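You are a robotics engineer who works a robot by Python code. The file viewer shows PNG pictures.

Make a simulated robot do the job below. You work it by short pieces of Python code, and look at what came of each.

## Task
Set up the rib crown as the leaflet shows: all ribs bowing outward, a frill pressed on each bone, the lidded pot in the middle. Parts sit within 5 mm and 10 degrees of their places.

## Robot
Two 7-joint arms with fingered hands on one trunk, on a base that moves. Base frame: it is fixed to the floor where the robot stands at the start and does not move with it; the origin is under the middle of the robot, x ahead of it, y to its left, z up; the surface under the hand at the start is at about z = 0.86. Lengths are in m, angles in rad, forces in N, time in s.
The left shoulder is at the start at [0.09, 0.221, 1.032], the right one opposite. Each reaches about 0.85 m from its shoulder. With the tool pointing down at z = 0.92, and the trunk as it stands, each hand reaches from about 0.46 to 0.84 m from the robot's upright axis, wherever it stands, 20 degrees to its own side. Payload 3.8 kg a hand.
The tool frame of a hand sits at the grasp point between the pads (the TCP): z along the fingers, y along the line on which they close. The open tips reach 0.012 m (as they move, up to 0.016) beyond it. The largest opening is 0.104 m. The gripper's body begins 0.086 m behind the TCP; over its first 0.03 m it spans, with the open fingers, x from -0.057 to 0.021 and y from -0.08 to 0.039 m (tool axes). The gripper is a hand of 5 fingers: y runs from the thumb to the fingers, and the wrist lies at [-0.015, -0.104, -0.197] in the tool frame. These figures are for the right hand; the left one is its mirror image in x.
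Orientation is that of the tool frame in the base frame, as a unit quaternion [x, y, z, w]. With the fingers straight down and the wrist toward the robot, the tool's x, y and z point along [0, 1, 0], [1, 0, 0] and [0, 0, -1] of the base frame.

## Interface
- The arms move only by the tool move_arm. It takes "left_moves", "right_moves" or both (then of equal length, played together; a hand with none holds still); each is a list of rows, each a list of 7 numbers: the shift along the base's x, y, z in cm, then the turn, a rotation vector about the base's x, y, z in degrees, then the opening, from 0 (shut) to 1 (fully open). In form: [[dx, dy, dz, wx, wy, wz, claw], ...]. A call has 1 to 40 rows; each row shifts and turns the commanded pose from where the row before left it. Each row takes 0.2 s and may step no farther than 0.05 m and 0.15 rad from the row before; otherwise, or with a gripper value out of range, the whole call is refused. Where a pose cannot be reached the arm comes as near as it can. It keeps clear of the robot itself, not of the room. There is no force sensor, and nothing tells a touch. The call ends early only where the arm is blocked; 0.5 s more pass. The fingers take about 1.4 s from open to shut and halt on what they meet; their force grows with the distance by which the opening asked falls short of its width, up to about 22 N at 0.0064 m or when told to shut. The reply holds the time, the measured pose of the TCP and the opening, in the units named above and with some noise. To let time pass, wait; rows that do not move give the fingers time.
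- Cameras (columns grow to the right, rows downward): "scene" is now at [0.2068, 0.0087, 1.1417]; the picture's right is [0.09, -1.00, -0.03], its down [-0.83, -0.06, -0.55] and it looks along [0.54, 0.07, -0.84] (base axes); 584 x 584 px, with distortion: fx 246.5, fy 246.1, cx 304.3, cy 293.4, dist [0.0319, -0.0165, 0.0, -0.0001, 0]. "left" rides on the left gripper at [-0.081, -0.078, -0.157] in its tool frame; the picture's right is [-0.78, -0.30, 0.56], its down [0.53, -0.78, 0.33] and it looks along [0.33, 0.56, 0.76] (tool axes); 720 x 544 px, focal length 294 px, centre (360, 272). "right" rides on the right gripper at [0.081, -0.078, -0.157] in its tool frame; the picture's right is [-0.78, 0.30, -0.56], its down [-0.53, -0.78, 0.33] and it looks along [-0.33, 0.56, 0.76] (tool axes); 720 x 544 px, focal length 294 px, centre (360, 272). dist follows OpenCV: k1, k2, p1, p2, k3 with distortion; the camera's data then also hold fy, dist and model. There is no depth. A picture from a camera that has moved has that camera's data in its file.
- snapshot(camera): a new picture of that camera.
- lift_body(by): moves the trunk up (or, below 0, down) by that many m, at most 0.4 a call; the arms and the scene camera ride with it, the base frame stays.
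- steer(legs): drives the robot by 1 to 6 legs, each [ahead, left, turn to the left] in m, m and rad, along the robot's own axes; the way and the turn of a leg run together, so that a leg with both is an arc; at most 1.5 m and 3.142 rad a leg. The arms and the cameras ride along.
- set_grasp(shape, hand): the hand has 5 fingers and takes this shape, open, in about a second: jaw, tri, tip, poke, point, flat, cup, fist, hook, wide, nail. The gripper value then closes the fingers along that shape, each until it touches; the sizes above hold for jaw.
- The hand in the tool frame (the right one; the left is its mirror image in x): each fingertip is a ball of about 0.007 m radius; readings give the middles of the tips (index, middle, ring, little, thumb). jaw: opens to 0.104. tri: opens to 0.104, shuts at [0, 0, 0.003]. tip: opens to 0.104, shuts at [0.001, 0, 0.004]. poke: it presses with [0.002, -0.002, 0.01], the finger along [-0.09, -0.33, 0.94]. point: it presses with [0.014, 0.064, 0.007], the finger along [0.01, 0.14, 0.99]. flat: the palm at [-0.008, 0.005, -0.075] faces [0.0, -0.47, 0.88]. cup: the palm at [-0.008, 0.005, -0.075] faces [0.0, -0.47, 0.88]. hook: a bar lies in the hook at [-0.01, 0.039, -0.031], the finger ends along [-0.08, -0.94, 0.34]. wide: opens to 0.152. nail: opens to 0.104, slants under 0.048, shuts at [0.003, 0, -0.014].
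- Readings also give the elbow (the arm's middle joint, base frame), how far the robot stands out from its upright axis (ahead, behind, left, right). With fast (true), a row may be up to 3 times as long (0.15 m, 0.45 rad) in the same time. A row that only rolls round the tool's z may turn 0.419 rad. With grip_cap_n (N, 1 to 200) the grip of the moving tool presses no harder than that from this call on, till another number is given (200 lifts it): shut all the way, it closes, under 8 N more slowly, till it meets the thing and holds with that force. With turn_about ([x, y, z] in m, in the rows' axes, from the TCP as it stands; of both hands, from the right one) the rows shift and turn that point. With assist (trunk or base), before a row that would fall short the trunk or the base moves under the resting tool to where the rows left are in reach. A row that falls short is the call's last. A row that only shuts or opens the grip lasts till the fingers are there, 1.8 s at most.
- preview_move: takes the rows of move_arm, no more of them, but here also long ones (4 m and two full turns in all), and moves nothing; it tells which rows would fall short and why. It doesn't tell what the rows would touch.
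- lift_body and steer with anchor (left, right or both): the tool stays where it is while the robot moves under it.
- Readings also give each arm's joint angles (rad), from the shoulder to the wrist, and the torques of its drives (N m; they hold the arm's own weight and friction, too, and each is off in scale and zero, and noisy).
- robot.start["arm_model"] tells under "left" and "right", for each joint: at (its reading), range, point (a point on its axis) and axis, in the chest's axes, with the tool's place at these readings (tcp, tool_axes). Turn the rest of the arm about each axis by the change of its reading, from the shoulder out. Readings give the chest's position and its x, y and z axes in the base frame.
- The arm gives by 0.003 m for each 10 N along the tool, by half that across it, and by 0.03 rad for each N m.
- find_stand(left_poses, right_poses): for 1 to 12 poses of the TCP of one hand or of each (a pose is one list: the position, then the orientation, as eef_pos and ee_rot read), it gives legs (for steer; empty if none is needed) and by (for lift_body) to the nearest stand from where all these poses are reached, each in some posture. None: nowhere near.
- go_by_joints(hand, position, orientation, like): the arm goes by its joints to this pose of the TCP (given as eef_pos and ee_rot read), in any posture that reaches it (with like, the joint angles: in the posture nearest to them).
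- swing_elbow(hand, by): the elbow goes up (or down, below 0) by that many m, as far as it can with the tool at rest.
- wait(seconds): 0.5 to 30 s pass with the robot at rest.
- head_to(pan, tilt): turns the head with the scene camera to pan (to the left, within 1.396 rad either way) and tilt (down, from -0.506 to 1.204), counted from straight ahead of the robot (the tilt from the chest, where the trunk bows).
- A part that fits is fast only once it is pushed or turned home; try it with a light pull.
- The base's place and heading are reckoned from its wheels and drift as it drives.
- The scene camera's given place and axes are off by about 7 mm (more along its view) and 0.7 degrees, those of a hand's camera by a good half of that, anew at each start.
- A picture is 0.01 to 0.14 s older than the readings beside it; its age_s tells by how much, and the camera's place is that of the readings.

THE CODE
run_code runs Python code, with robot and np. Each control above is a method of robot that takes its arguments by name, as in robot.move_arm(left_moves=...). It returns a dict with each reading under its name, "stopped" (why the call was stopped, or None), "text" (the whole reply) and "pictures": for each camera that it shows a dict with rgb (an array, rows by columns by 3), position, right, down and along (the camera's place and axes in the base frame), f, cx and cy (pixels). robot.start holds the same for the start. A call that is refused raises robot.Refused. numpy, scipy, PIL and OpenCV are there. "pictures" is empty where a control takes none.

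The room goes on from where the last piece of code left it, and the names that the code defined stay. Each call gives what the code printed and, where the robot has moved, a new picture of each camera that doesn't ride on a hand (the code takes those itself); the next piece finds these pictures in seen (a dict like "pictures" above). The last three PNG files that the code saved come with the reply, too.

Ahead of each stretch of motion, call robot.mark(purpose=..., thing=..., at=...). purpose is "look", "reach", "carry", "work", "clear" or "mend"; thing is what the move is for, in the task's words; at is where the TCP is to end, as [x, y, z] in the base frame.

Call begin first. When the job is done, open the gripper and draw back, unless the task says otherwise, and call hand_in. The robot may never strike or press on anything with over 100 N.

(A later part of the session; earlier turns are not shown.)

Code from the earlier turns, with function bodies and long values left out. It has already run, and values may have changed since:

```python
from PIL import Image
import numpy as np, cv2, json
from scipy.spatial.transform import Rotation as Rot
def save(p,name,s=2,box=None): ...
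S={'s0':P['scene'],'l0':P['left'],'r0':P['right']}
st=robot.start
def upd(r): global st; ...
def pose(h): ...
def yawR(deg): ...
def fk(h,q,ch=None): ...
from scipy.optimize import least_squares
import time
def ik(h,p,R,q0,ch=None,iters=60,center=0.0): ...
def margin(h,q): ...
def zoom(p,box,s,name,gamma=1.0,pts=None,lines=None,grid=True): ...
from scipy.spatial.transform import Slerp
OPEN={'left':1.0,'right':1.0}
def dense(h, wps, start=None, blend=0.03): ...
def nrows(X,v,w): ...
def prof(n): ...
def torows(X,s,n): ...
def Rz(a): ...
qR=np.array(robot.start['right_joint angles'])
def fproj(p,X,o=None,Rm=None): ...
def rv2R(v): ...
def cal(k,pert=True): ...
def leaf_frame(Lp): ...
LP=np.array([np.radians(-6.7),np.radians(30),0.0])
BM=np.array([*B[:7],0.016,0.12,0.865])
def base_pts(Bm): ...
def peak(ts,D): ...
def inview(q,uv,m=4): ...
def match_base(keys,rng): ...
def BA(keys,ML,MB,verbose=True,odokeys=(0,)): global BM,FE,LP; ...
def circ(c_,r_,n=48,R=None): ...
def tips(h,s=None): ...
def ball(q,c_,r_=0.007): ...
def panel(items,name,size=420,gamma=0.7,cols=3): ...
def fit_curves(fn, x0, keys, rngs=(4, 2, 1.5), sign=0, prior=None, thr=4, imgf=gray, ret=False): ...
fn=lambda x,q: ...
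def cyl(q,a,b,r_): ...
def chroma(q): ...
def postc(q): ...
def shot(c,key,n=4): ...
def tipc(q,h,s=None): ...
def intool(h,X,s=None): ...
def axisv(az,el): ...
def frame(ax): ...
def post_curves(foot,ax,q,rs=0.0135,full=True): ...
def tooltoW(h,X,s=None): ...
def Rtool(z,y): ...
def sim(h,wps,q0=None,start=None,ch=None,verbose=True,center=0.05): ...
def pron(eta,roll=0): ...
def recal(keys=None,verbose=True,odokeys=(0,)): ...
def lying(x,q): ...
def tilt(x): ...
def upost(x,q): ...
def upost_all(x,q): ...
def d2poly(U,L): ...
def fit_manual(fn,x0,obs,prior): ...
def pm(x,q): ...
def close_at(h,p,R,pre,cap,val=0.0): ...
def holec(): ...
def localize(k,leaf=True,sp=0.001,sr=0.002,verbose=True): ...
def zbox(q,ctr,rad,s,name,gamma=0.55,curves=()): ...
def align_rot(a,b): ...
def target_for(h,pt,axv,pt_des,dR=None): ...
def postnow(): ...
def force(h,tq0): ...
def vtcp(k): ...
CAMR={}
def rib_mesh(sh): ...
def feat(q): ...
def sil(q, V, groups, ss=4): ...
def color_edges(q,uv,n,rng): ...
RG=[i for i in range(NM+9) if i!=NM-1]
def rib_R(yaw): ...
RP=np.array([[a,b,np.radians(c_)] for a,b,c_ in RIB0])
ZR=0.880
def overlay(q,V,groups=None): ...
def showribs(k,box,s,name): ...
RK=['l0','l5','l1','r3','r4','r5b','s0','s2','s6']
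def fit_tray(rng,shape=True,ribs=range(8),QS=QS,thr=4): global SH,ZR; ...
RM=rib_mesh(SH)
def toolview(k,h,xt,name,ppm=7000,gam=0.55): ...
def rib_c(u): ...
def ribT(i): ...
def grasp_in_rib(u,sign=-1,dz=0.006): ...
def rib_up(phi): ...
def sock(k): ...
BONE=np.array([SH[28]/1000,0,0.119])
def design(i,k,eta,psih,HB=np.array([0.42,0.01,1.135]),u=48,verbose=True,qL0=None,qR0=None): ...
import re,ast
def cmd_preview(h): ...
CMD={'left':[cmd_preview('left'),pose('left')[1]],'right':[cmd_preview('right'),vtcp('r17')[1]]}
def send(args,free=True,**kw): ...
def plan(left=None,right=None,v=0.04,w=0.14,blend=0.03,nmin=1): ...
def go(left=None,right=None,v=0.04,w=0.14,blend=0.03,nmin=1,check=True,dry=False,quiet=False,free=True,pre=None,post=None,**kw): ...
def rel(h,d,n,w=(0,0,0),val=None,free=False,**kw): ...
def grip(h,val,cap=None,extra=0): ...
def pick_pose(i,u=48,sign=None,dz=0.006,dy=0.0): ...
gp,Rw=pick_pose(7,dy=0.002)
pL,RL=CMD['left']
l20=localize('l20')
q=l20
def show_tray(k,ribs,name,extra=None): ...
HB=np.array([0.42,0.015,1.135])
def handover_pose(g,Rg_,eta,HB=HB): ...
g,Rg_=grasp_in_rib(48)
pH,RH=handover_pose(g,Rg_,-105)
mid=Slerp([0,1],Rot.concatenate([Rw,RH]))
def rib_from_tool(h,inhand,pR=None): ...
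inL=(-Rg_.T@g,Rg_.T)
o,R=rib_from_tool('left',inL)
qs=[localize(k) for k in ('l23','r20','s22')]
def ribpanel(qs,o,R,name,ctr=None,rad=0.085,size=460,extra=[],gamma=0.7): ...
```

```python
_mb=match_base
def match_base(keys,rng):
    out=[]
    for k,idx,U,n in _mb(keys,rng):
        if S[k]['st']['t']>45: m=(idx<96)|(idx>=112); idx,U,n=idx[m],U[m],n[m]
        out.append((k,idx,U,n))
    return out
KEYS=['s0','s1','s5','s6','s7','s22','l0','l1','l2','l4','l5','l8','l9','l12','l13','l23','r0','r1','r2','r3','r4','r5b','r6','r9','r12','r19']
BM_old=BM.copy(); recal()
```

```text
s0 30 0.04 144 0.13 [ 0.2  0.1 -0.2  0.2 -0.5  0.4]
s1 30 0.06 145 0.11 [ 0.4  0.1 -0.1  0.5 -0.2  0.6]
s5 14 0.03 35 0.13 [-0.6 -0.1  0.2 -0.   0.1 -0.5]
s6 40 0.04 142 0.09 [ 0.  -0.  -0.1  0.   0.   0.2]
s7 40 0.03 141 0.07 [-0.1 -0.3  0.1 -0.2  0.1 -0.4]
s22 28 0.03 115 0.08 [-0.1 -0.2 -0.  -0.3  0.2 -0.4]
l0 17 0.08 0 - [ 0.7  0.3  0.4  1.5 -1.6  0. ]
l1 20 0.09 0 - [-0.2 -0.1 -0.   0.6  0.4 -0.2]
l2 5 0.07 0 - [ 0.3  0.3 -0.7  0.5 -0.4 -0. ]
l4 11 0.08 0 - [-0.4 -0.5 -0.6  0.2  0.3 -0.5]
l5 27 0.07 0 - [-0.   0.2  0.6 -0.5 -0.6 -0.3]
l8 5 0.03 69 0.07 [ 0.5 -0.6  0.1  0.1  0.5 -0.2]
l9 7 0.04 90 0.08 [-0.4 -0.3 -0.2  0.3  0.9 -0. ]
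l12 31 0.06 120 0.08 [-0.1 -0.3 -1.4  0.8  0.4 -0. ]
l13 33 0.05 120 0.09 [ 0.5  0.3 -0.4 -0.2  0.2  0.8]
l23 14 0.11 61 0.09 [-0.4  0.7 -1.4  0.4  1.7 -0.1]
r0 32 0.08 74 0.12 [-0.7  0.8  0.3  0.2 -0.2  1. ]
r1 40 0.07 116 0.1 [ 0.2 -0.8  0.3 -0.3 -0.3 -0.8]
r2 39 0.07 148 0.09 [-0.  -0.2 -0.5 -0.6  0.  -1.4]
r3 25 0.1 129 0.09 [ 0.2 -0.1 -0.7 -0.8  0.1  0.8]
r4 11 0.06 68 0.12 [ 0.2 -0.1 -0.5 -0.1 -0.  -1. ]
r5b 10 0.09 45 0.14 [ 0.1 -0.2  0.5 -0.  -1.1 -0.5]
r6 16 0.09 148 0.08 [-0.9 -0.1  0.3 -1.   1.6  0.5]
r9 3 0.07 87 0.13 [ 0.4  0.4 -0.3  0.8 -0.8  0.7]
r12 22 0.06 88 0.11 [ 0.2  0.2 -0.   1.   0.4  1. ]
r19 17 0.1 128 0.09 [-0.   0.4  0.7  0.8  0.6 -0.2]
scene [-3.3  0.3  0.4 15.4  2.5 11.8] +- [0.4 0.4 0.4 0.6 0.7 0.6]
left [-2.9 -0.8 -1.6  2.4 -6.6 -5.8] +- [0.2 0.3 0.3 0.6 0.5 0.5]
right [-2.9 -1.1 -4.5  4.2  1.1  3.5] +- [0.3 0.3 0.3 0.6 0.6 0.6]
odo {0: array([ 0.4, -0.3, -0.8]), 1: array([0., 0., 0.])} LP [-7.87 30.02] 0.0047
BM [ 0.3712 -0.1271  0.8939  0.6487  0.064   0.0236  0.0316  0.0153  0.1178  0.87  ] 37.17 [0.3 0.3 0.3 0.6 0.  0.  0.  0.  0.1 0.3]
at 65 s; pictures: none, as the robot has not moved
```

```python
ZT=0.861; ZR+=0.0014
QS={k:cal(k) for k in RK}
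for rng in (2,1.5): print(fit_tray(rng,False,range(8),QS))
print(np.c_[RP[:,:2].round(4),np.degrees(RP[:,2]).round(1)])
def finger_caps(h,s=None):
    s=s or st; T=np.array(s[h+'_fingertips']); sg=1 if h=='right' else -1; caps=[]
    t=T[4]; ch_=[t+[0,0,0.005],t+[0,-0.009,-0.018],[0,min(t[1]-0.008,-0.033),-0.05],[0,-0.03,-0.085]]; caps+=[(ch_[0],ch_[1],0.0085),(ch_[1],ch_[2],0.009),(ch_[2],ch_[3],0.016)]
    t=T[0]; ch_=[t+[0,-0.002,0.004],t+[0,0.010,-0.012],[t[0],t[1]+0.018,-0.035],[0.012*sg,0.03,-0.08]]; caps+=[(ch_[i],ch_[i+1],0.008) for i in range(3)]
    t=T[1]; ch_=[t+[0,-0.002,0.004],t+[0,0.015,-0.004],[t[0],t[1]+0.025,-0.029],[-0.008*sg,0.03,-0.08]]; caps+=[(ch_[i],ch_[i+1],0.008) for i in range(3)]
    caps+=[([-0.027*sg,0.014,-0.028],[-0.027*sg,0.018,-0.07],0.008),([-0.027*sg,0.014,-0.028],[-0.026*sg,-0.009,-0.041],0.008),([-0.04*sg,0.004,-0.038],[-0.042*sg,0.012,-0.075],0.008)]
    caps+=[([x*sg,0.015,-0.085],[x*sg,-0.045,-0.115],0.019) for x in (0.006,-0.018,-0.04)]+[([-0.015*sg,-0.06,-0.135],[-0.015*sg,-0.104,-0.197],0.042)]
    return [(tooltoW(h,np.array(a,float),s),tooltoW(h,np.array(b,float),s),r_) for a,b,r_ in caps]
def occluded(q,X,caps,pad=0.002):
    o=q['position']; D=X-o; L=np.linalg.norm(D,axis=1); D=D/L[:,None]; occ=np.zeros(len(X),bool)
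    for a,b,r_ in caps:
        for t in np.linspace(0,1,max(2,int(np.linalg.norm(b-a)/(0.5*r_))+1)):
            c_=a+t*(b-a)-o; s_=D@c_; occ|=(s_>0)&(s_<L+0.004)&(np.linalg.norm(c_-s_[:,None]*D,axis=1)<r_+pad)
    return occ
STATIC=[]   # capsules of things standing in the crown
def fit_body(M,groups,o,R,qs,rngs=(5,3,2,1.5),sp=0.004,sr=0.08,ctr=None,caps=None,thr=5,verbose=True,sym=False):
    Mf=M.reshape(-1,3); ctr=Mf.mean(0) if ctr is None else np.array(ctr); x=np.zeros(6); c0=o+R@ctr
    T=lambda x:(lambda Rn:(c0+x[:3]-Rn@ctr,Rn))(rv2R(x[3:])@R)
    sg=np.r_[np.ones(3)*sp,np.ones(3)*sr]
    for rng in rngs:
        obs=[]; oo,RR=T(x)
        for q in qs:
            V=M@RR.T+oo; h_,w_=q['rgb'].shape[:2]; dist=(c0-q['position'])@q['along']; uc=fproj(q,c0)
            if dist<0.05 or not(-40<uc[0]<w_+40 and -40<uc[1]<h_+40): obs.append(None); continue
            idx,uv,n,_=sil(q,V,groups); cp=(finger_caps('left',q['st'])+finger_caps('right',q['st'])+STATIC) if caps is None else caps
            ok=(uv[:,0]>3)&(uv[:,1]>3)&(uv[:,0]<w_-4)&(uv[:,1]<h_-4)&~occluded(q,V.reshape(-1,3)[idx],cp)
            idx,uv,n=idx[ok],uv[ok],n[ok]
            if len(idx)<4: obs.append(None); continue
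            rg=max(1.5,rng*min(1.6,max(0.6,q['f']/dist/1100))); t,g_=color_edges(q,uv,n,rg); gd=g_>thr; obs.append((q,idx[gd],uv[gd]+t[gd,None]*n[gd],n[gd],np.minimum(g_[gd]/15,1)))
        def F(x,parts=False):
            oo,RR=T(x); out=[((fproj(ob[0],Mf[ob[1]]@RR.T+oo)-ob[2])*ob[3]).sum(1)*(1 if parts else ob[4]) if ob else np.zeros(0) for ob in obs]
            return out if parts else np.concatenate(out+[1.0*x/sg])
        f=least_squares(F,x,x_scale=sg,loss='cauchy',f_scale=max(0.5,rng/3)); x=f.x
    if verbose: print('  shift mm',(x[:3]*1000).round(1),'rot deg',np.degrees(x[3:]).round(1),[(len(a),round(float(np.median(abs(a))),2) if len(a) else None) for a in F(x,True)])
    return T(x)
qs=[localize(k) for k in ('l23','r20','s22')]
o,R=fit_body(RM,RG,*rib_from_tool('left',inL),qs); ribpanel(qs,o,R,'a.png')
print('bone',o+R@BONE,'u',R[:,2].round(3),'phi',np.degrees(np.arctan2(R[1,0],R[0,0])))
```

```text
(np.float64(0.1615105202313999), 6376)
(np.float64(0.14327193739207672), 6320)
[[  0.2863   0.3447 -95.6   ]
 [  0.3057   0.2448  83.6   ]
 [  0.3896   0.3455 -96.8   ]
 [  0.4319   0.3243 -97.    ]
 [  0.4863   0.3283 -96.9   ]
 [  0.5286   0.3126 -97.2   ]
 [  0.5846   0.3231 -97.    ]
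 [  0.6325   0.3085 -97.3   ]]
l23 leaf 14 base 61 med 0.09 [-0.3  0.8 -1.5 -0.2  1.7 -0.5]
r20 leaf 2 base 76 med 0.11 [ 0.1 -0.4 -0.7  0.5  0.6  1.8]
s22 leaf 28 base 115 med 0.06 [-0.1 -0.2 -0.  -0.3  0.3 -0.4]
  shift mm [ 0.2  3.4 -0.9] rot deg [ 1.5  0.9 -5.4] [(71, 0.44), (52, 0.37), (85, 0.32)]
bone [0.42237591 0.0192445  1.13350484] u [ 0.015 -0.027  1.   ] phi 159.7534151723413
at 65 s; pictures: a.png
```

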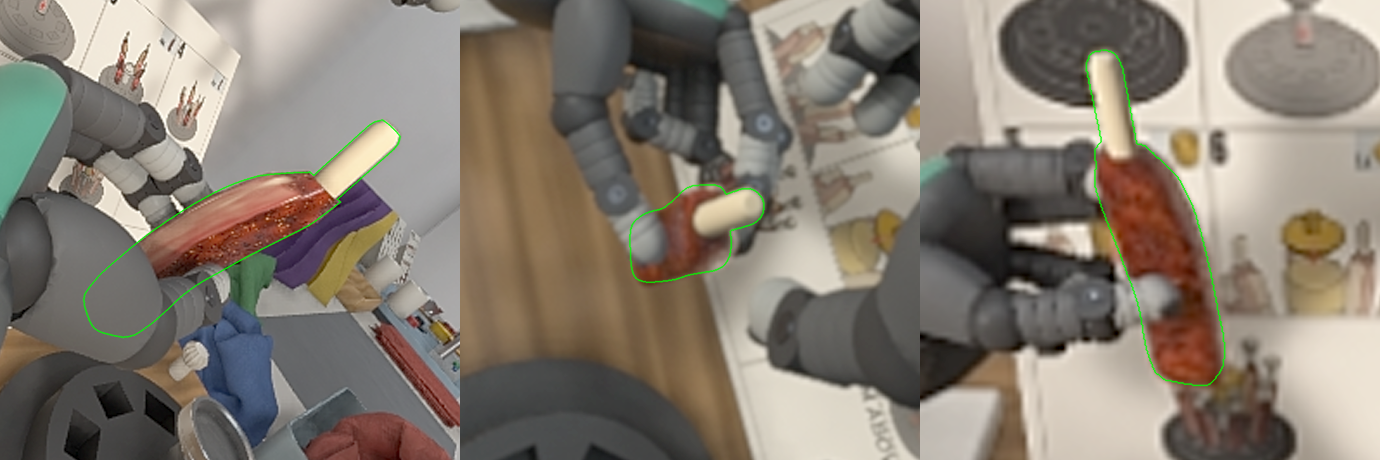

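```python
def take_bone(o,R,psi):
    pb=o+R@BONE; Rr=Rtool(-R[:,2],yawR(psi).as_matrix()[:,1]); return pb,Rr
pb,Rr=take_bone(o,R,40)
go(right=[(pb+R[:,2]*0.028,Rr,0.45),(pb,Rr,0.42)],v=0.011)
shot('right','r21'); q=localize('r21'); print('vtcp-target',((vtcp('r21')[0]-pb)*1000).round(1))
im1=ribpanel([q],o,R,None,ctr=pb,rad=0.05,size=600)
grip('right',0,200); shot('right','r22'); shot('left','l24'); shot('scene','s23')
qs=[localize(k) for k in ('l24','r22','s23')]
o2,R2=fit_body(RM,RG,o,R,qs)
im2=ribpanel(qs[:2],o2,R2,None,ctr=pb,rad=0.05,size=600); Image.fromarray(np.hstack([im1,im2])).resize((1500,500)).save('a.png')
```

```text
right n 6 err mm [-0.7 -0.4  0.2] deg [ 0.  -0.2 -0.3] w 0.0426 q [ 1.7   0.36 -1.24  1.52 -1.8   1.31 -2.69]
r21 leaf 3 base 60 med 0.11 [-0.2  0.5  0.3 -0.5 -1.  -0.5]
vtcp-target [-0.6 -0.2  0.2]
right grip 0 w 0.0007 tips [[0.0084, 0.0036, 0.0026], [-0.0095, 0.0001, -0.0003], [0.0003, -0.0008, 0.0]] None
l24 leaf 14 base 58 med 0.09 [-0.4  0.7 -1.6  0.1  1.8 -0.5]
r22 leaf 3 base 60 med 0.13 [ 0.   0.3  0.4 -0.1 -0.9 -0.7]
s23 leaf 27 base 115 med 0.05 [-0.  -0.3  0.  -0.2  0.3 -0.4]
  shift mm [2.4 0.9 0.3] rot deg [-5.   4.3 -0.9] [(54, 0.25), (25, 0.32), (68, 0.28)]
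at 68 s; pictures: scene, a.png
```

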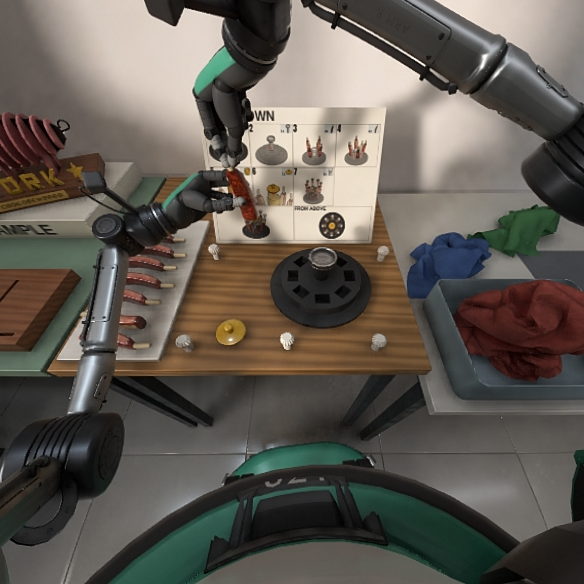

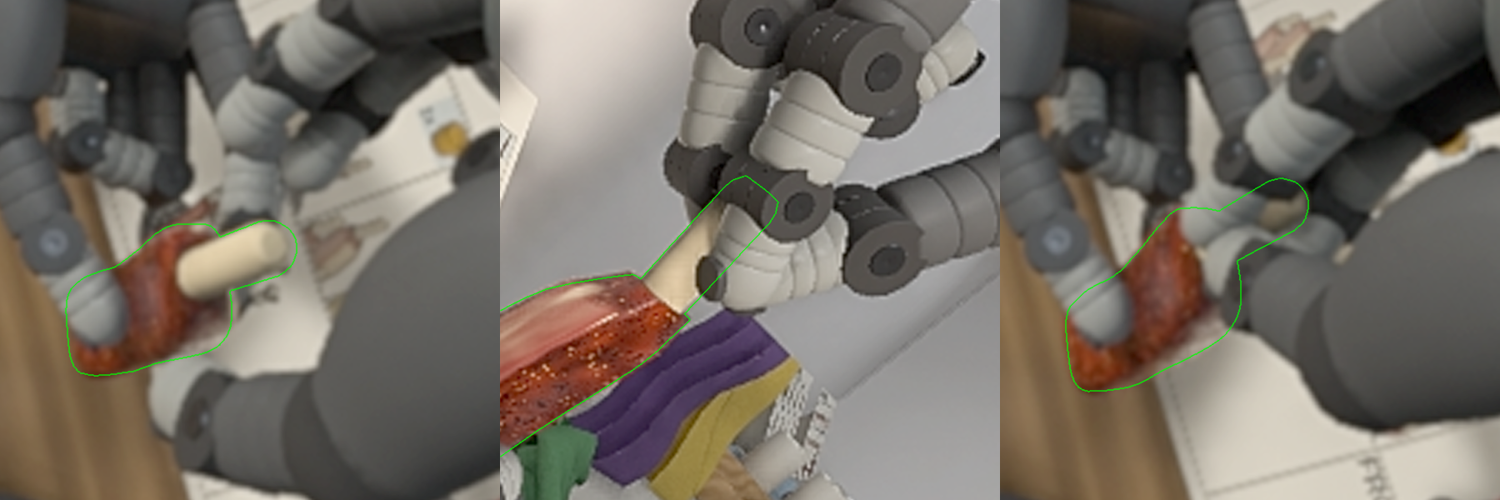

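```python
robot.mark(purpose='mend',thing='rib',at=[float(v) for v in pb])
grip('right',0.45)
go(right=[(pb+[0,0,0.032],Rr,0.5)],v=0.016)
def shape(h,s_):
    r=upd(robot.set_grasp(shape=s_,hand=h)); OPEN[h]=1.0; CMD[h]=[cmd_preview(h),CMD[h][1]]; print(h,s_,r[h+'_grip_width'],r[h+'_fingertips'],CMD[h][0].round(4),r[h+'_eef_pos'])
shape('right','tip')
def look3(tag):
    ks=[]
    for c_ in ('left','right','scene'): shot(c_,c_[0]+tag); ks.append(localize(c_[0]+tag,verbose=False))
    return ks
qs=look3('_a1')
o,R=fit_body(RM,RG,o2,R2,qs); ribpanel(qs,o,R,'a.png'); print('bone',o+R@BONE,'u',R[:,2].round(3),'phi',np.degrees(np.arctan2(R[1,0],R[0,0])), st['left_grip_width'])
```

```text
right grip 0.45 w 0.0486 tips [[0.0085, 0.0304, 0.004], [-0.0091, 0.0314, 0.0034], [-0.0004, -0.0303, 0.0023]] None
right n 2 err mm [1.  0.1 1.9] deg [ 0.1 -0.4 -0.3] w 0.0515 q [ 1.76  0.33 -1.22  1.46 -1.76  1.35 -2.71]
right tip 0.0972 [[0.0001, 0.0581, 0.003], [-0.0099, -0.0038, -0.0432], [-0.0247, -0.006, -0.0558], [-0.0368, -0.0071, -0.0621], [-0.0003, -0.059, 0.0014]] [0.4223 0.0196 1.1661] [0.4232, 0.0192, 1.1679]
  shift mm [-0.7  0.9 -3. ] rot deg [-0.7  1.6 -3.7] [(70, 0.29), (31, 0.56), (55, 0.53)]
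bone [0.43012864 0.0267134  1.13099452] u [0.122 0.064 0.991] phi 154.78273937615336 0.0158
at 72 s; pictures: scene, a.png
```

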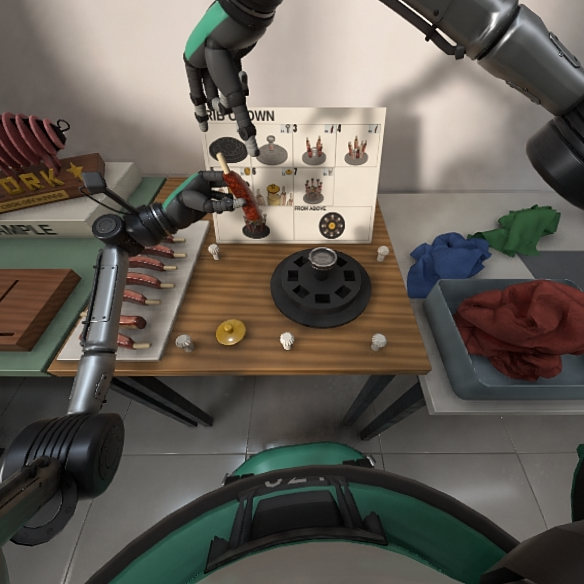

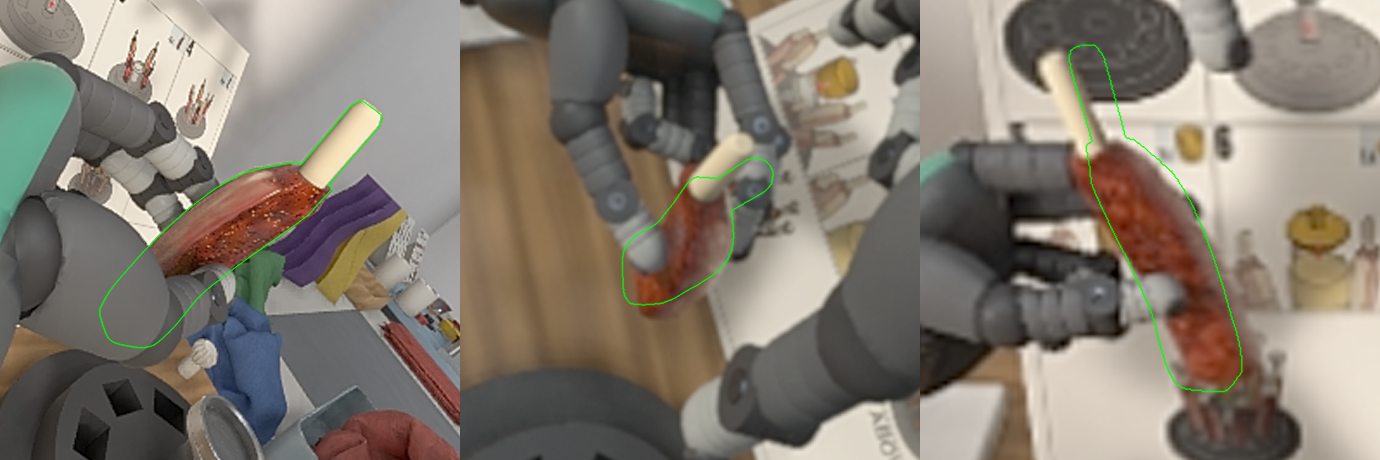

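```python
def support(M,groups,o,R,qs,caps=None):
    tot=0;N=0
    for q in qs:
        V=M@R.T+o; h_,w_=q['rgb'].shape[:2]; c0=V.reshape(-1,3).mean(0); dist=(c0-q['position'])@q['along']; uc=fproj(q,c0)
        if dist<0.05 or not(-40<uc[0]<w_+40 and -40<uc[1]<h_+40): continue
        idx,uv,n,_=sil(q,V,groups); cp=(finger_caps('left',q['st'])+finger_caps('right',q['st'])+STATIC) if caps is None else caps
        ok=(uv[:,0]>3)&(uv[:,1]>3)&(uv[:,0]<w_-4)&(uv[:,1]<h_-4)&~occluded(q,V.reshape(-1,3)[idx],cp)
        if ok.sum()<4: continue
        t,g_=color_edges(q,uv[ok],n[ok],2); tot+=(np.minimum(g_/20,1)*np.exp(-t**2/1.0)).sum(); N+=ok.sum()
    return tot/max(N,1)
def fit_multi(M,groups,o,R,qs,pivot,ang=9,dp=0.0,**kw):
    best=None; c_=o+R@np.array(pivot)
    starts=[(0,0)]+[(ang*np.cos(t),ang*np.sin(t)) for t in np.arange(6)*np.pi/3]
    for a,b in starts:
        dR=rv2R(np.radians([a,b,0])); Rn=dR@R; on=c_-Rn@np.array(pivot)
        oo,RR=fit_body(M,groups,on,Rn,qs,verbose=False,sp=0.006,sr=0.15,**kw); s_=support(M,groups,oo,RR,qs)
        if best is None or s_>best[0]: best=(s_,oo,RR)
    oo,RR=fit_body(M,groups,best[1],best[2],qs,rngs=(2,1.5),sp=0.006,sr=0.15,**kw); print('  support',round(support(M,groups,oo,RR,qs),2)); return oo,RR
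def ribinfo(o,R): print('  bone',(o+R@BONE).round(4),'foot',o.round(4),'tilt deg',np.degrees(R[:2,2]).round(1),'phi',round(np.degrees(np.arctan2(R[1,0],R[0,0])),1))
t0=time.time(); o,R=fit_multi(RM,RG,o,R,qs,g); print(time.time()-t0); ribpanel(qs,o,R,'a.png'); ribinfo(o,R)
print(intool('left',o+R@g).round(4),st['left_fingertips'])
```

```text
shift mm [ 0. -0. -0.] rot deg [ 0.1 -0.  -0.2] [(82, 0.49), (60, 0.35), (88, 0.23)]
  support 0.51
3.037602186203003
  bone [0.4281 0.0356 1.1304] foot [0.4373 0.0023 1.0145] tilt deg [ 5.  11.4] phi 153.9
[ 0.0031 -0.0004 -0.0012] [[-0.0087, 0.0139, 0.0035], [0.0103, 0.0135, 0.0042], [0.0259, -0.0048, -0.065], [0.0373, -0.0053, -0.0707], [0.0014, -0.0164, 0.003]]
at 72 s; pictures: a.png
```

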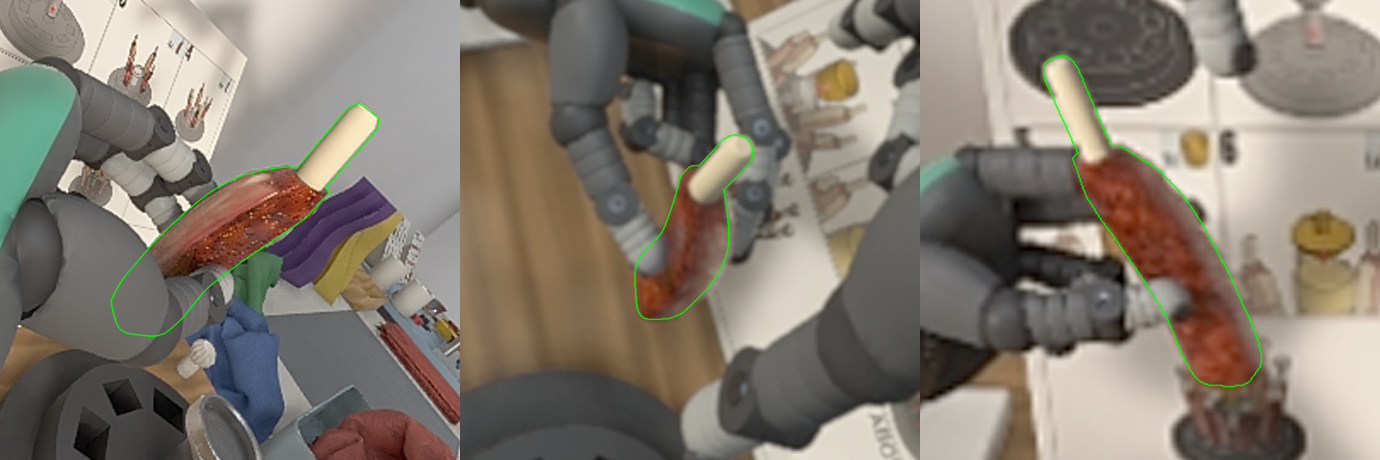

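```python
def retarget(h,o,R,o2,R2):
    # commanded pose that takes a held body from (o,R) to (o2,R2)
    dR=Rot.from_matrix(R2@R.T); p,Rc=CMD[h]; return o2+dR.apply(p-o),dR*Rc
def phi_of(R): return np.arctan2(R[1,0],R[0,0])
R2=rib_up(np.radians(160)); o2=np.array([0.424,0.022,1.1335])-R2@BONE
pl,Rl=retarget('left',o,R,o2,R2); pb,Rr=take_bone(o2,R2,40)
robot.mark(purpose='reach',thing='rib',at=[float(v) for v in pb])
go(left=[(pl,Rl,0)],right=[(pb+[0,0,0.028],Rr,0.6),(pb,Rr,0.4)],v=0.007,w=0.05)
qs=look3('_a2'); o,R=fit_body(RM,RG,o2,R2,qs); ribinfo(o,R); ribpanel(qs,o,R,'a.png')
pv,Rv=vtcp('r_a2'); print('bone in tool',(Rv.inv().apply(o+R@BONE-pv)*1000).round(1),st['right_fingertips'])
```

```text
left n 7 err mm [-0.9  0.6  1.3] deg [-0.  -0.   0.5] w 0.0161 q [ 0.48  0.3  -0.09  1.67  1.57 -1.02  0.24]
right n 7 err mm [0.6 0.3 0.8] deg [0.3 0.  0. ] w 0.0409 q [ 1.71  0.34 -1.26  1.5  -1.81  1.31 -2.7 ]
  shift mm [-0.5 -0.5 -0.4] rot deg [-0.   0.8  1. ] [(72, 0.34), (48, 0.22), (78, 0.31)]
  bone [0.4242 0.0213 1.1332] foot [0.4431 0.0142 1.0139] tilt deg [0.8 0. ] phi 161.0
bone in tool [-1.  -0.4 -0.6] [[-0.0009, 0.0281, 0.0036], [-0.0092, -0.0041, -0.0462], [-0.0247, -0.0071, -0.0544], [-0.0359, -0.0079, -0.0626], [-0.0002, -0.0283, 0.0026]]
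at 74 s; pictures: scene, a.png
```

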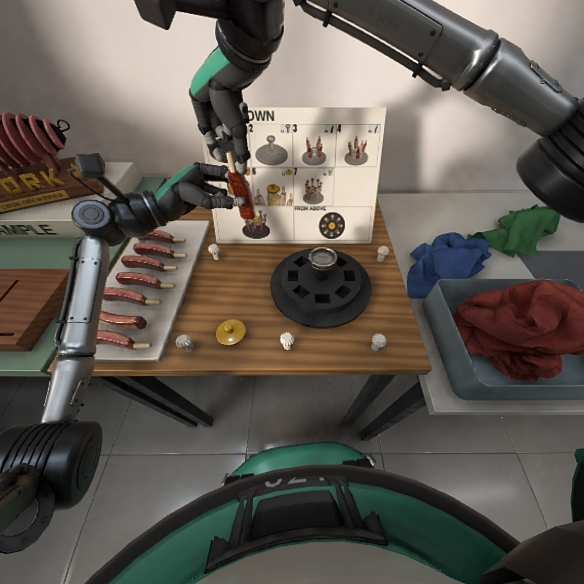

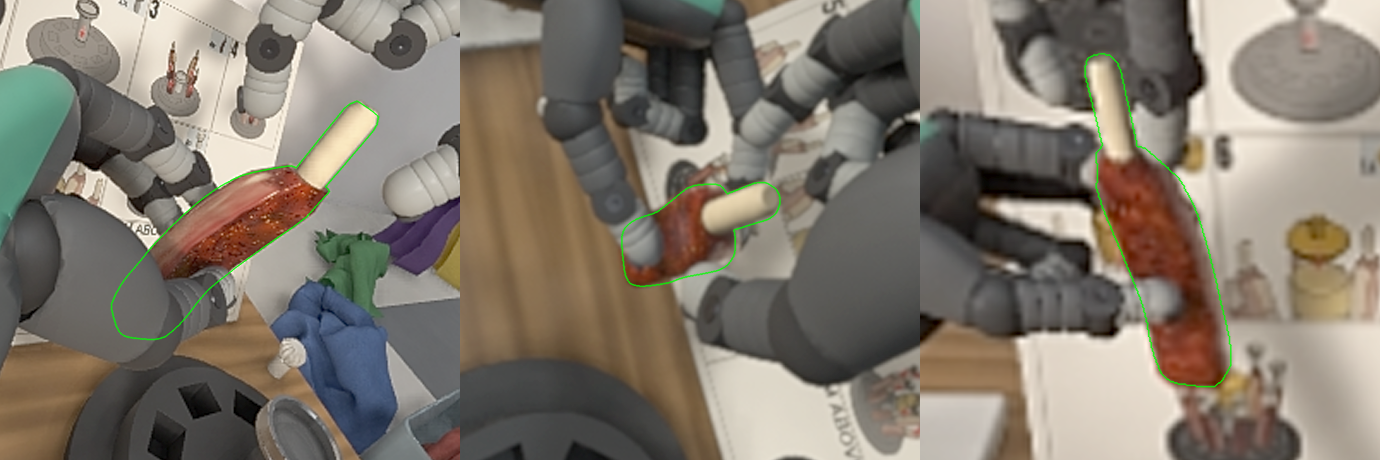

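```python
grip('right',0,14)
qs=look3('_a3'); o,R=fit_body(RM,RG,o,R,qs); ribinfo(o,R); ribpanel(qs,o,R,'a.png',ctr=pb,rad=0.05)
pv,Rv=vtcp('r_a3'); print('bone in tool',(Rv.inv().apply(o+R@BONE-pv)*1000).round(1))
```

```text
right grip 0 w 0.0052 tips [[0.0006, 0.0044, 0.0029], [-0.009, -0.0043, -0.0502], [-0.0002, -0.0132, 0.0026]] None
  shift mm [-0.1 -0.6  0.9] rot deg [2.  0.  1.9] [(58, 0.28), (30, 0.71), (51, 0.46)]
  bone [0.4241 0.0186 1.1342] foot [0.443  0.0161 1.0147] tilt deg [ 0.9 -1.9] phi 162.9
bone in tool [-3.  -2.4 -1.8]
at 76 s; pictures: scene, a.png
```

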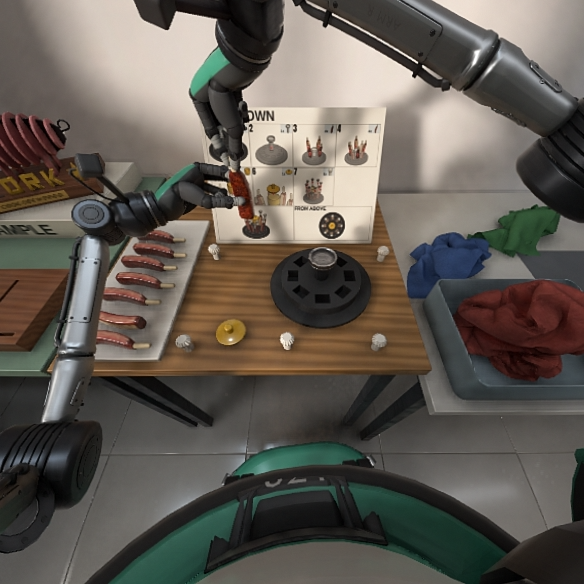

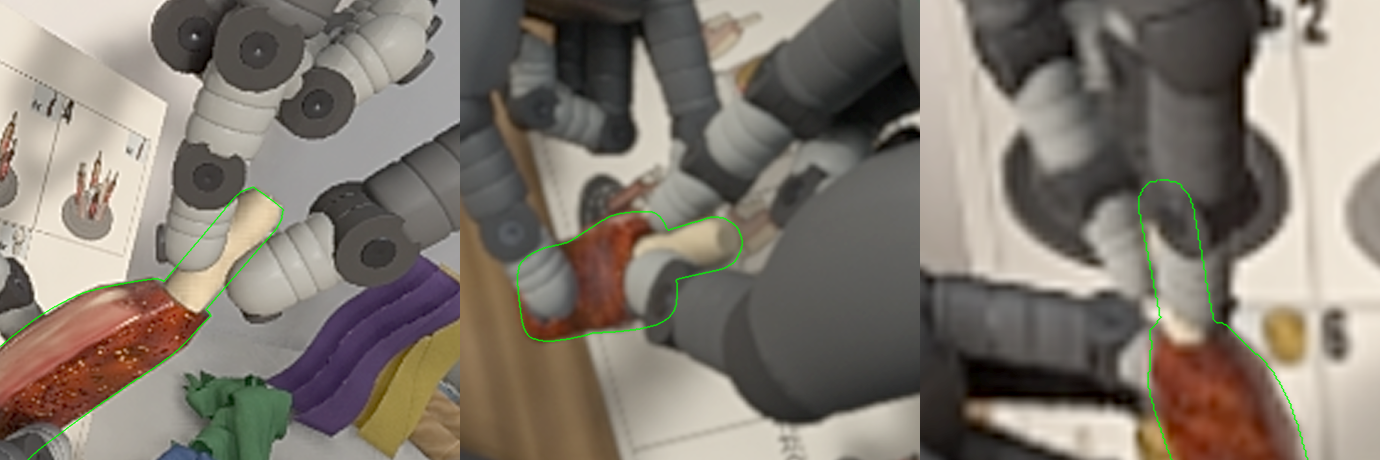

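```python
robot.mark(purpose='carry',thing='rib',at=[float(v) for v in sock(1)[0]+sock(1)[1]@BONE])
grip('left',0.42)
qs=look3('_a4'); o,R=fit_body(RM,RG,o,R,qs); ribinfo(o,R); ribpanel(qs,o,R,'a.png')
pv,Rv=vtcp('r_a4'); print('bone in tool',(Rv.inv().apply(o+R@BONE-pv)*1000).round(1),st['right_grip_width'],st['right_fingertips'])
```

```text
left grip 0.42 w 0.043 tips [[-0.0074, 0.0292, 0.0039], [0.0078, 0.0291, 0.0037], [0.0002, -0.0296, 0.0027]] None
  shift mm [1.2 0.8 4.7] rot deg [-2.4  1.   0.4] [(11, 0.17), (10, 0.24), (40, 0.52)]
  bone [0.4262 0.0215 1.1389] foot [0.4431 0.0142 1.0194] tilt deg [1.9 0.5] phi 163.2
bone in tool [-2.2  1.3 -6.3] 0.0001 [[0.0027, 0.0025, 0.0042], [-0.0077, -0.0047, -0.053], [-0.0249, -0.0074, -0.0605], [-0.0365, -0.0075, -0.0664], [-0.0021, -0.0063, 0.0028]]
at 78 s; pictures: scene, a.png
```

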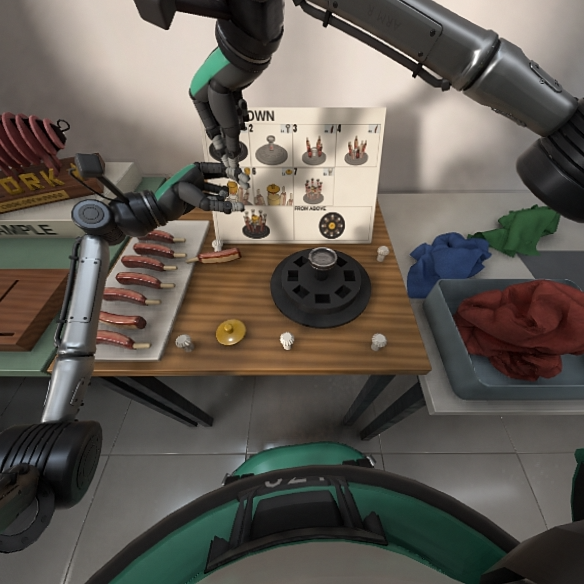

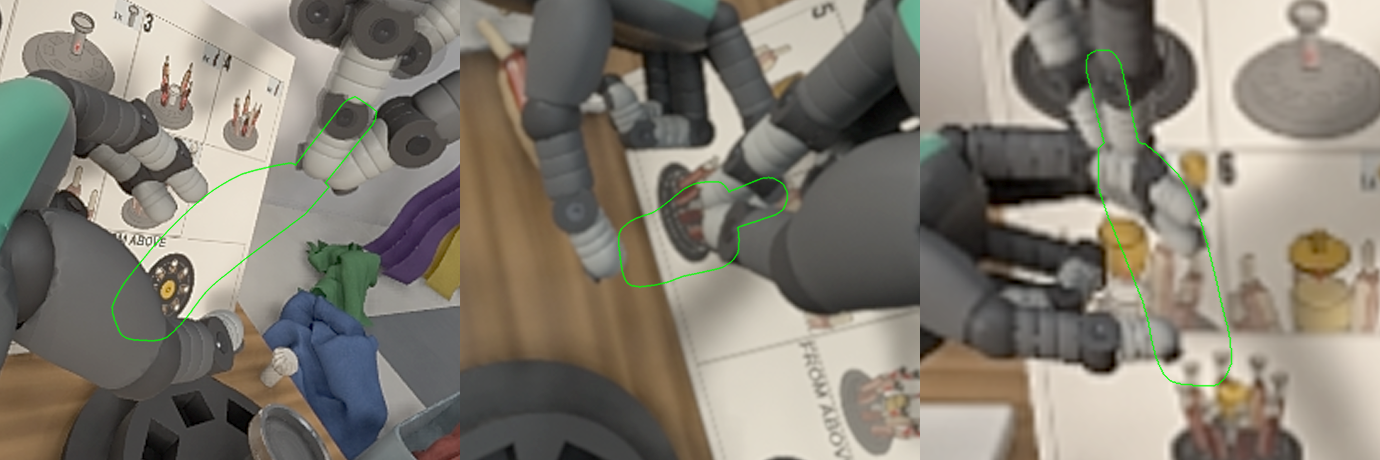

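```python
zoom(cal('s_a4'),(170,205,290,295),10,'a.png',0.7); save(S['r_a4'],'b.png',1.6); save(S['l_a4'],'c.png',1.6)
```

```text
at 78 s; pictures: a.png, b.png, c.png
```

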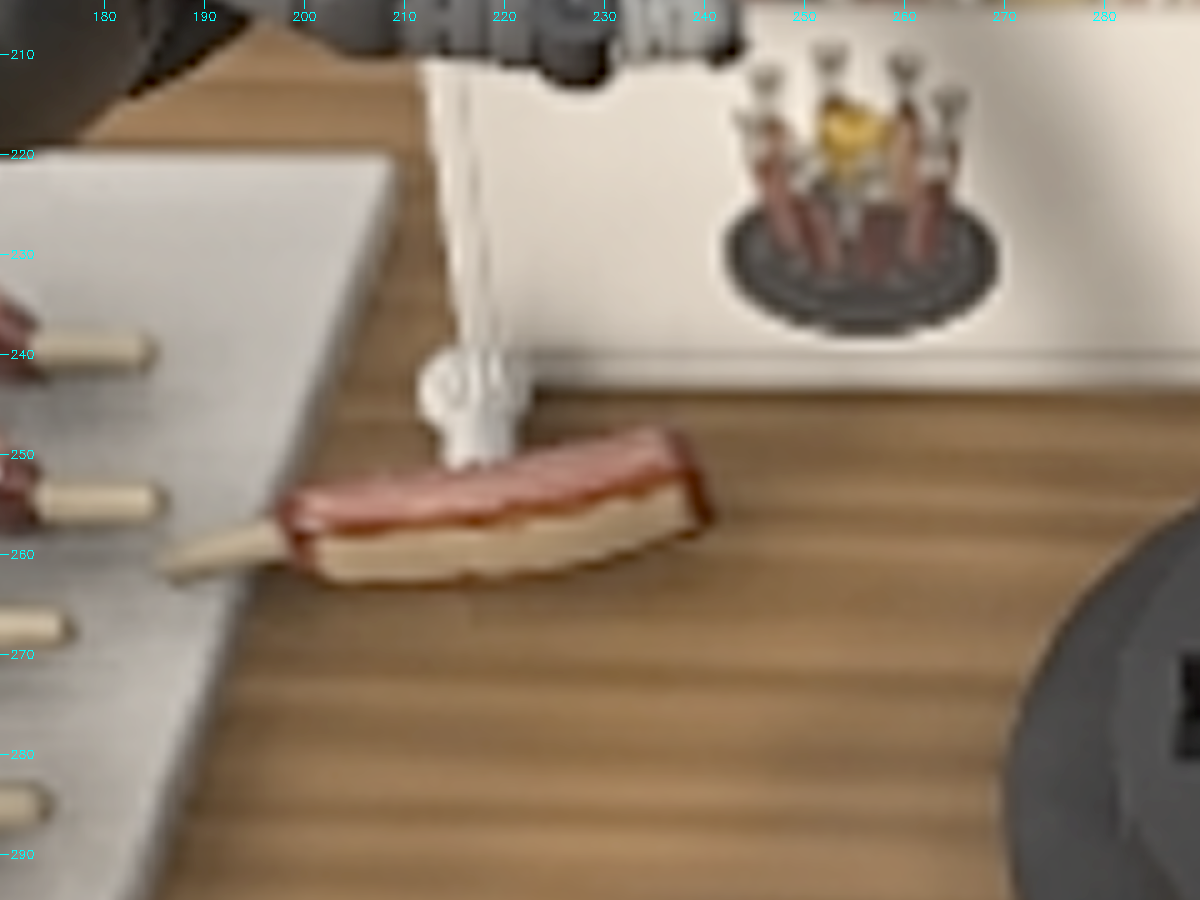

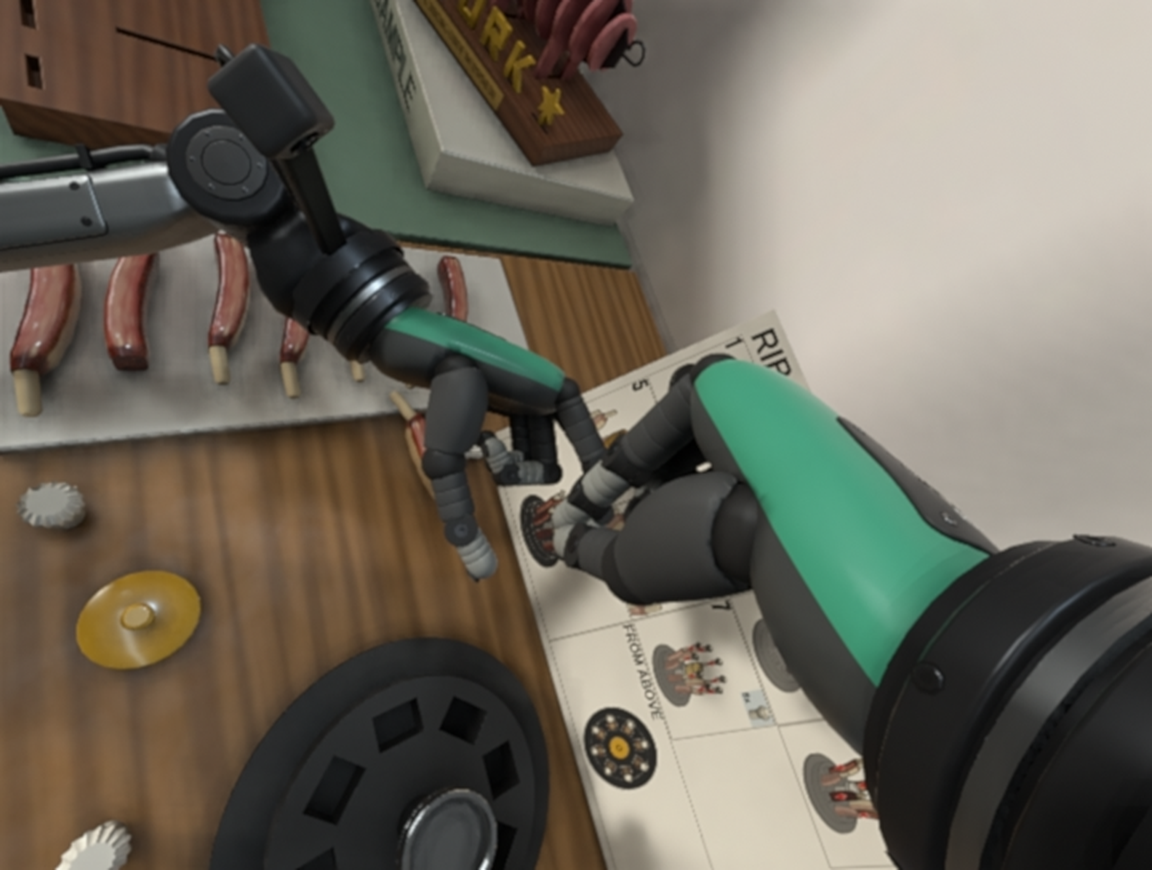

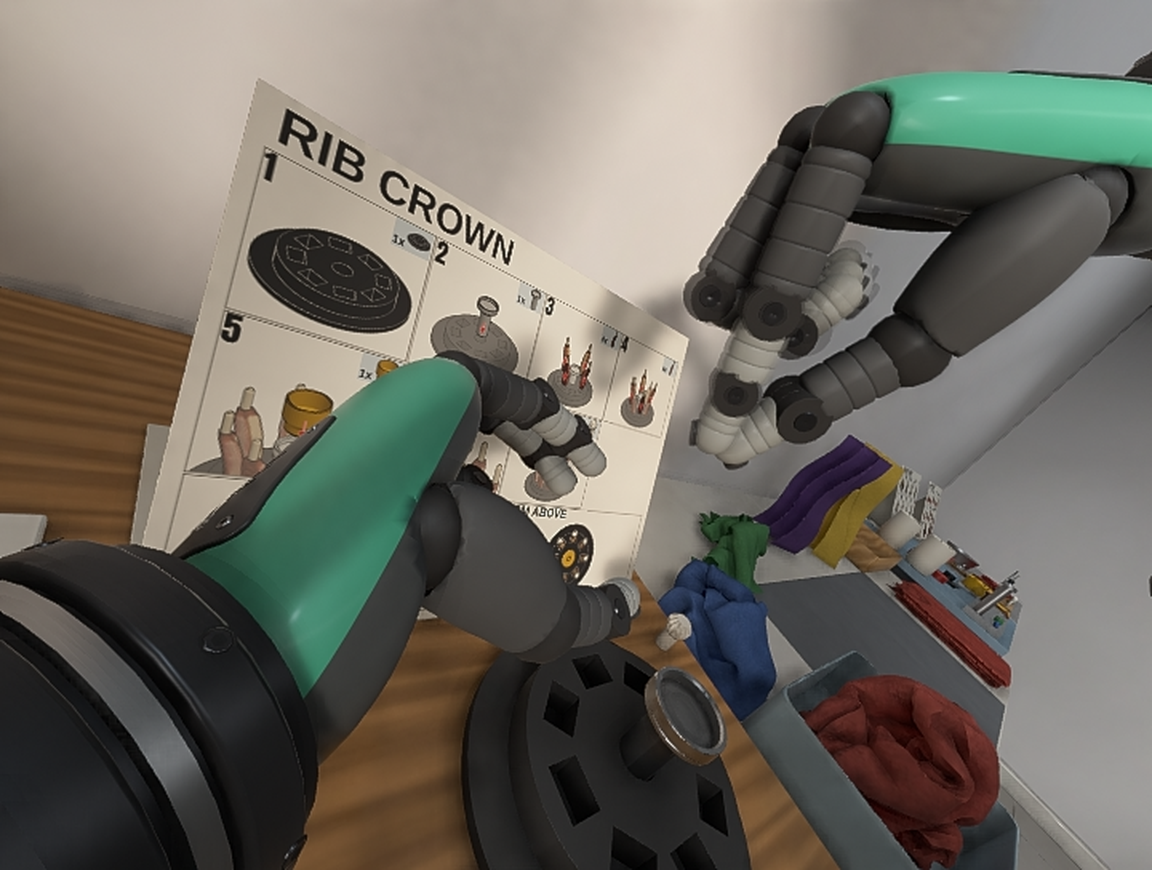

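```python
def hand_caps_tool(h,half=0.018):
    sg=1 if h=='right' else -1; T=np.array([[0.009*sg,half,0.004],[-0.009*sg,half,0.004],[0,0,0],[0,0,0],[0,-half-0.001,0.003]])
    caps=finger_caps(h,{h+'_fingertips':T,h+'_eef_pos':[0,0,0],h+'_ee_rot':[0,0,0,1]})
    cam=np.array([0.081*sg,-0.078,-0.157]); al=CAMR[h][:,2]
    caps+=[(cam-al*0.016,cam-al*0.016,0.031),(cam-al*0.016,np.array([0.02*sg,-0.075,-0.16]),0.012)]
    return caps
def spheres(caps):
    P_=[];r_=[]
    for a,b,rr in caps:
        for t in np.linspace(0,1,max(1,int(np.ceil(np.linalg.norm(b-a)/rr))+1)): P_.append(a+t*(b-a)); r_.append(rr)
    return np.array(P_),np.array(r_)
HS={(h,k):spheres(hand_caps_tool(h,k/1000)) for h in('left','right') for k in (16,22,30,45,59)}
def arm_spheres(h,q,ch=None,half=22):
    p,R,pts,axs=fk(h,q,ch); P_,r_=HS[(h,half)]; A=[p+P_@R.T];rr=[r_]
    for a,b,rad,n in ((pts[1],pts[3],0.055,5),(pts[3],pts[3],0.068,1),(pts[3]+0.15*(pts[5]-pts[3]),pts[5],0.034,9),(pts[5]-axs[5]*0.025,pts[5]+axs[5]*0.025,0.036,2)):
        A.append(np.linspace(a,b,n)); rr.append(np.full(n,rad))
    return np.vstack(A),np.concatenate(rr)
def sd_box(P_,c_,R,hs):
    d=np.abs((P_-c_)@R)-hs; return np.linalg.norm(np.maximum(d,0),axis=1)+np.minimum(d.max(1),0)
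def leaf_box():
    O,e_,d_=leaf_frame(LP); n_=np.cross(e_,d_); n_*=np.sign(n_[0]); return O+e_*0.211+d_*0.151+n_*0.003,np.array([e_,d_,n_]).T,np.array([0.213,0.153,0.004])
def env_clear(P_,r_,crown=1.0):
    TR_=Rz(-7.5).as_matrix()
    d={'table':sd_box(P_,TR_@[0.53,0.075,0.43],TR_,np.array([0.355,0.355,0.44])),'leaflet':sd_box(P_,*leaf_box()),'lefttable':sd_box(P_,TR_@[0.53,0.95,0.46],TR_,np.array([0.355,0.5,0.47]))}
    if crown:
        dr=np.linalg.norm(P_[:,:2]-BM[:2],axis=1)-0.095; dz=P_[:,2]-crown; d['crown']=np.linalg.norm(np.maximum(np.c_[dr,dz],0),axis=1)+np.minimum(np.maximum(dr,dz),0)
    return {k:float((v-r_).min()) for k,v in d.items()}
def pair_clear(A,B): return float((np.linalg.norm(A[0][:,None]-B[0][None],axis=2)-A[1][:,None]-B[1][None]).min())
def top_grasp(u,sign,dz=0.007):
    rc,sl=rib_c(u); up=np.array([np.sin(sl),0,np.cos(sl)]); y=sign*np.array([np.cos(sl),0,-np.sin(sl)]); z=-up
    return np.array([rc,0,u/1000])+up*dz,np.array([np.cross(y,z),y,z]).T
UL,UR=36,78
print('slopes',np.degrees(rib_c(UL)[1]),np.degrees(rib_c(UR)[1]))
for sl_,sr_ in ((-1,-1),(-1,1),(1,1),(1,-1)):
  for ul in (30,36,42):
    gl,Rl=grasp_in_rib(ul,sl_); gr,Rr_=top_grasp(UR,sr_)
    print(sl_,sr_,ul,[round(1000*pair_clear((gl+HS[('left',a)][0]@Rl.T,HS[('left',a)][1]),(gr+HS[('right',b)][0]@Rr_.T,HS[('right',b)][1])),1) for a,b in ((16,30),(16,16),(30,16))])
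ZF=BM[2]-0.021
for k in range(8):
    so,Rs_=sock(k); out=[]
    for sr_ in (-1,1):
        gr,Rr_=top_grasp(UR,sr_); Rw_=Rot.from_matrix(Rs_@Rr_); p=so-[0,0,0.021]+Rs_@gr
        psi=np.degrees(phi_of(Rs_))+(180 if sr_<0 else 0); psi=(psi+240)%360-240
        q,e=ik('right',p+[0,0,0.12],yawR(0),qR,center=0.15); q,w_,m_,_=sim('right',[(p+[0,0,0.13],yawR(psi/2)),(p+[0,0,0.13],Rw_)],q0=q,start=(p+[0,0,0.13],yawR(0)),verbose=False)
        q2,w2,m2,_=sim('right',[(p,Rw_)],q0=q,start=(p+[0,0,0.13],Rw_),verbose=False); out.append((round(psi),round(max(w_,w2),3),round(margin('right',q),2),round(margin('right',q2),2)))
    print(k,round(np.degrees(phi_of(Rs_))),[tuple(float(v) for v in o_) for o_ in out])
```

```text
slopes 7.670680782270839 20.454903757268273
-1 -1 30 [26.1, 26.5, 26.6]
-1 -1 36 [21.8, 21.2, 22.5]
-1 -1 42 [16.1, 14.5, 18.3]
-1 1 30 [25.3, 27.4, 28.9]
-1 1 36 [20.8, 20.5, 23.9]
-1 1 42 [16.1, 13.6, 16.7]
1 1 30 [15.2, 15.0, 15.0]
1 1 36 [11.1, 12.1, 12.1]
1 1 42 [6.7, 9.9, 10.0]
1 -1 30 [14.8, 17.7, 17.8]
1 -1 36 [10.7, 12.9, 13.6]
1 -1 42 [6.4, 7.8, 9.3]
0 37 [(-143.0, 0.117, 0.0, 0.0), (37.0, 0.0, 0.1, 0.13)]
1 82 [(-98.0, 0.018, 0.0, 0.0), (82.0, 0.136, 0.0, 0.0)]
2 127 [(-53.0, 0.0, 0.19, 0.26), (-233.0, 0.0, 0.61, 0.59)]
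3 172 [(-8.0, 0.0, 0.01, 0.06), (-188.0, 0.0, 0.47, 0.57)]
4 -143 [(37.0, 0.0, 0.08, 0.12), (-143.0, 0.0, 0.3, 0.49)]
5 -98 [(82.0, 0.147, 0.0, 0.0), (-98.0, 0.0, 0.24, 0.45)]
6 -53 [(-233.0, 0.056, 0.0, 0.01), (-53.0, 0.0, 0.28, 0.52)]
7 -8 [(-188.0, 0.093, 0.0, 0.0), (-8.0, 0.0, 0.42, 0.66)]
at 78 s; pictures: none, as the robot has not moved
```

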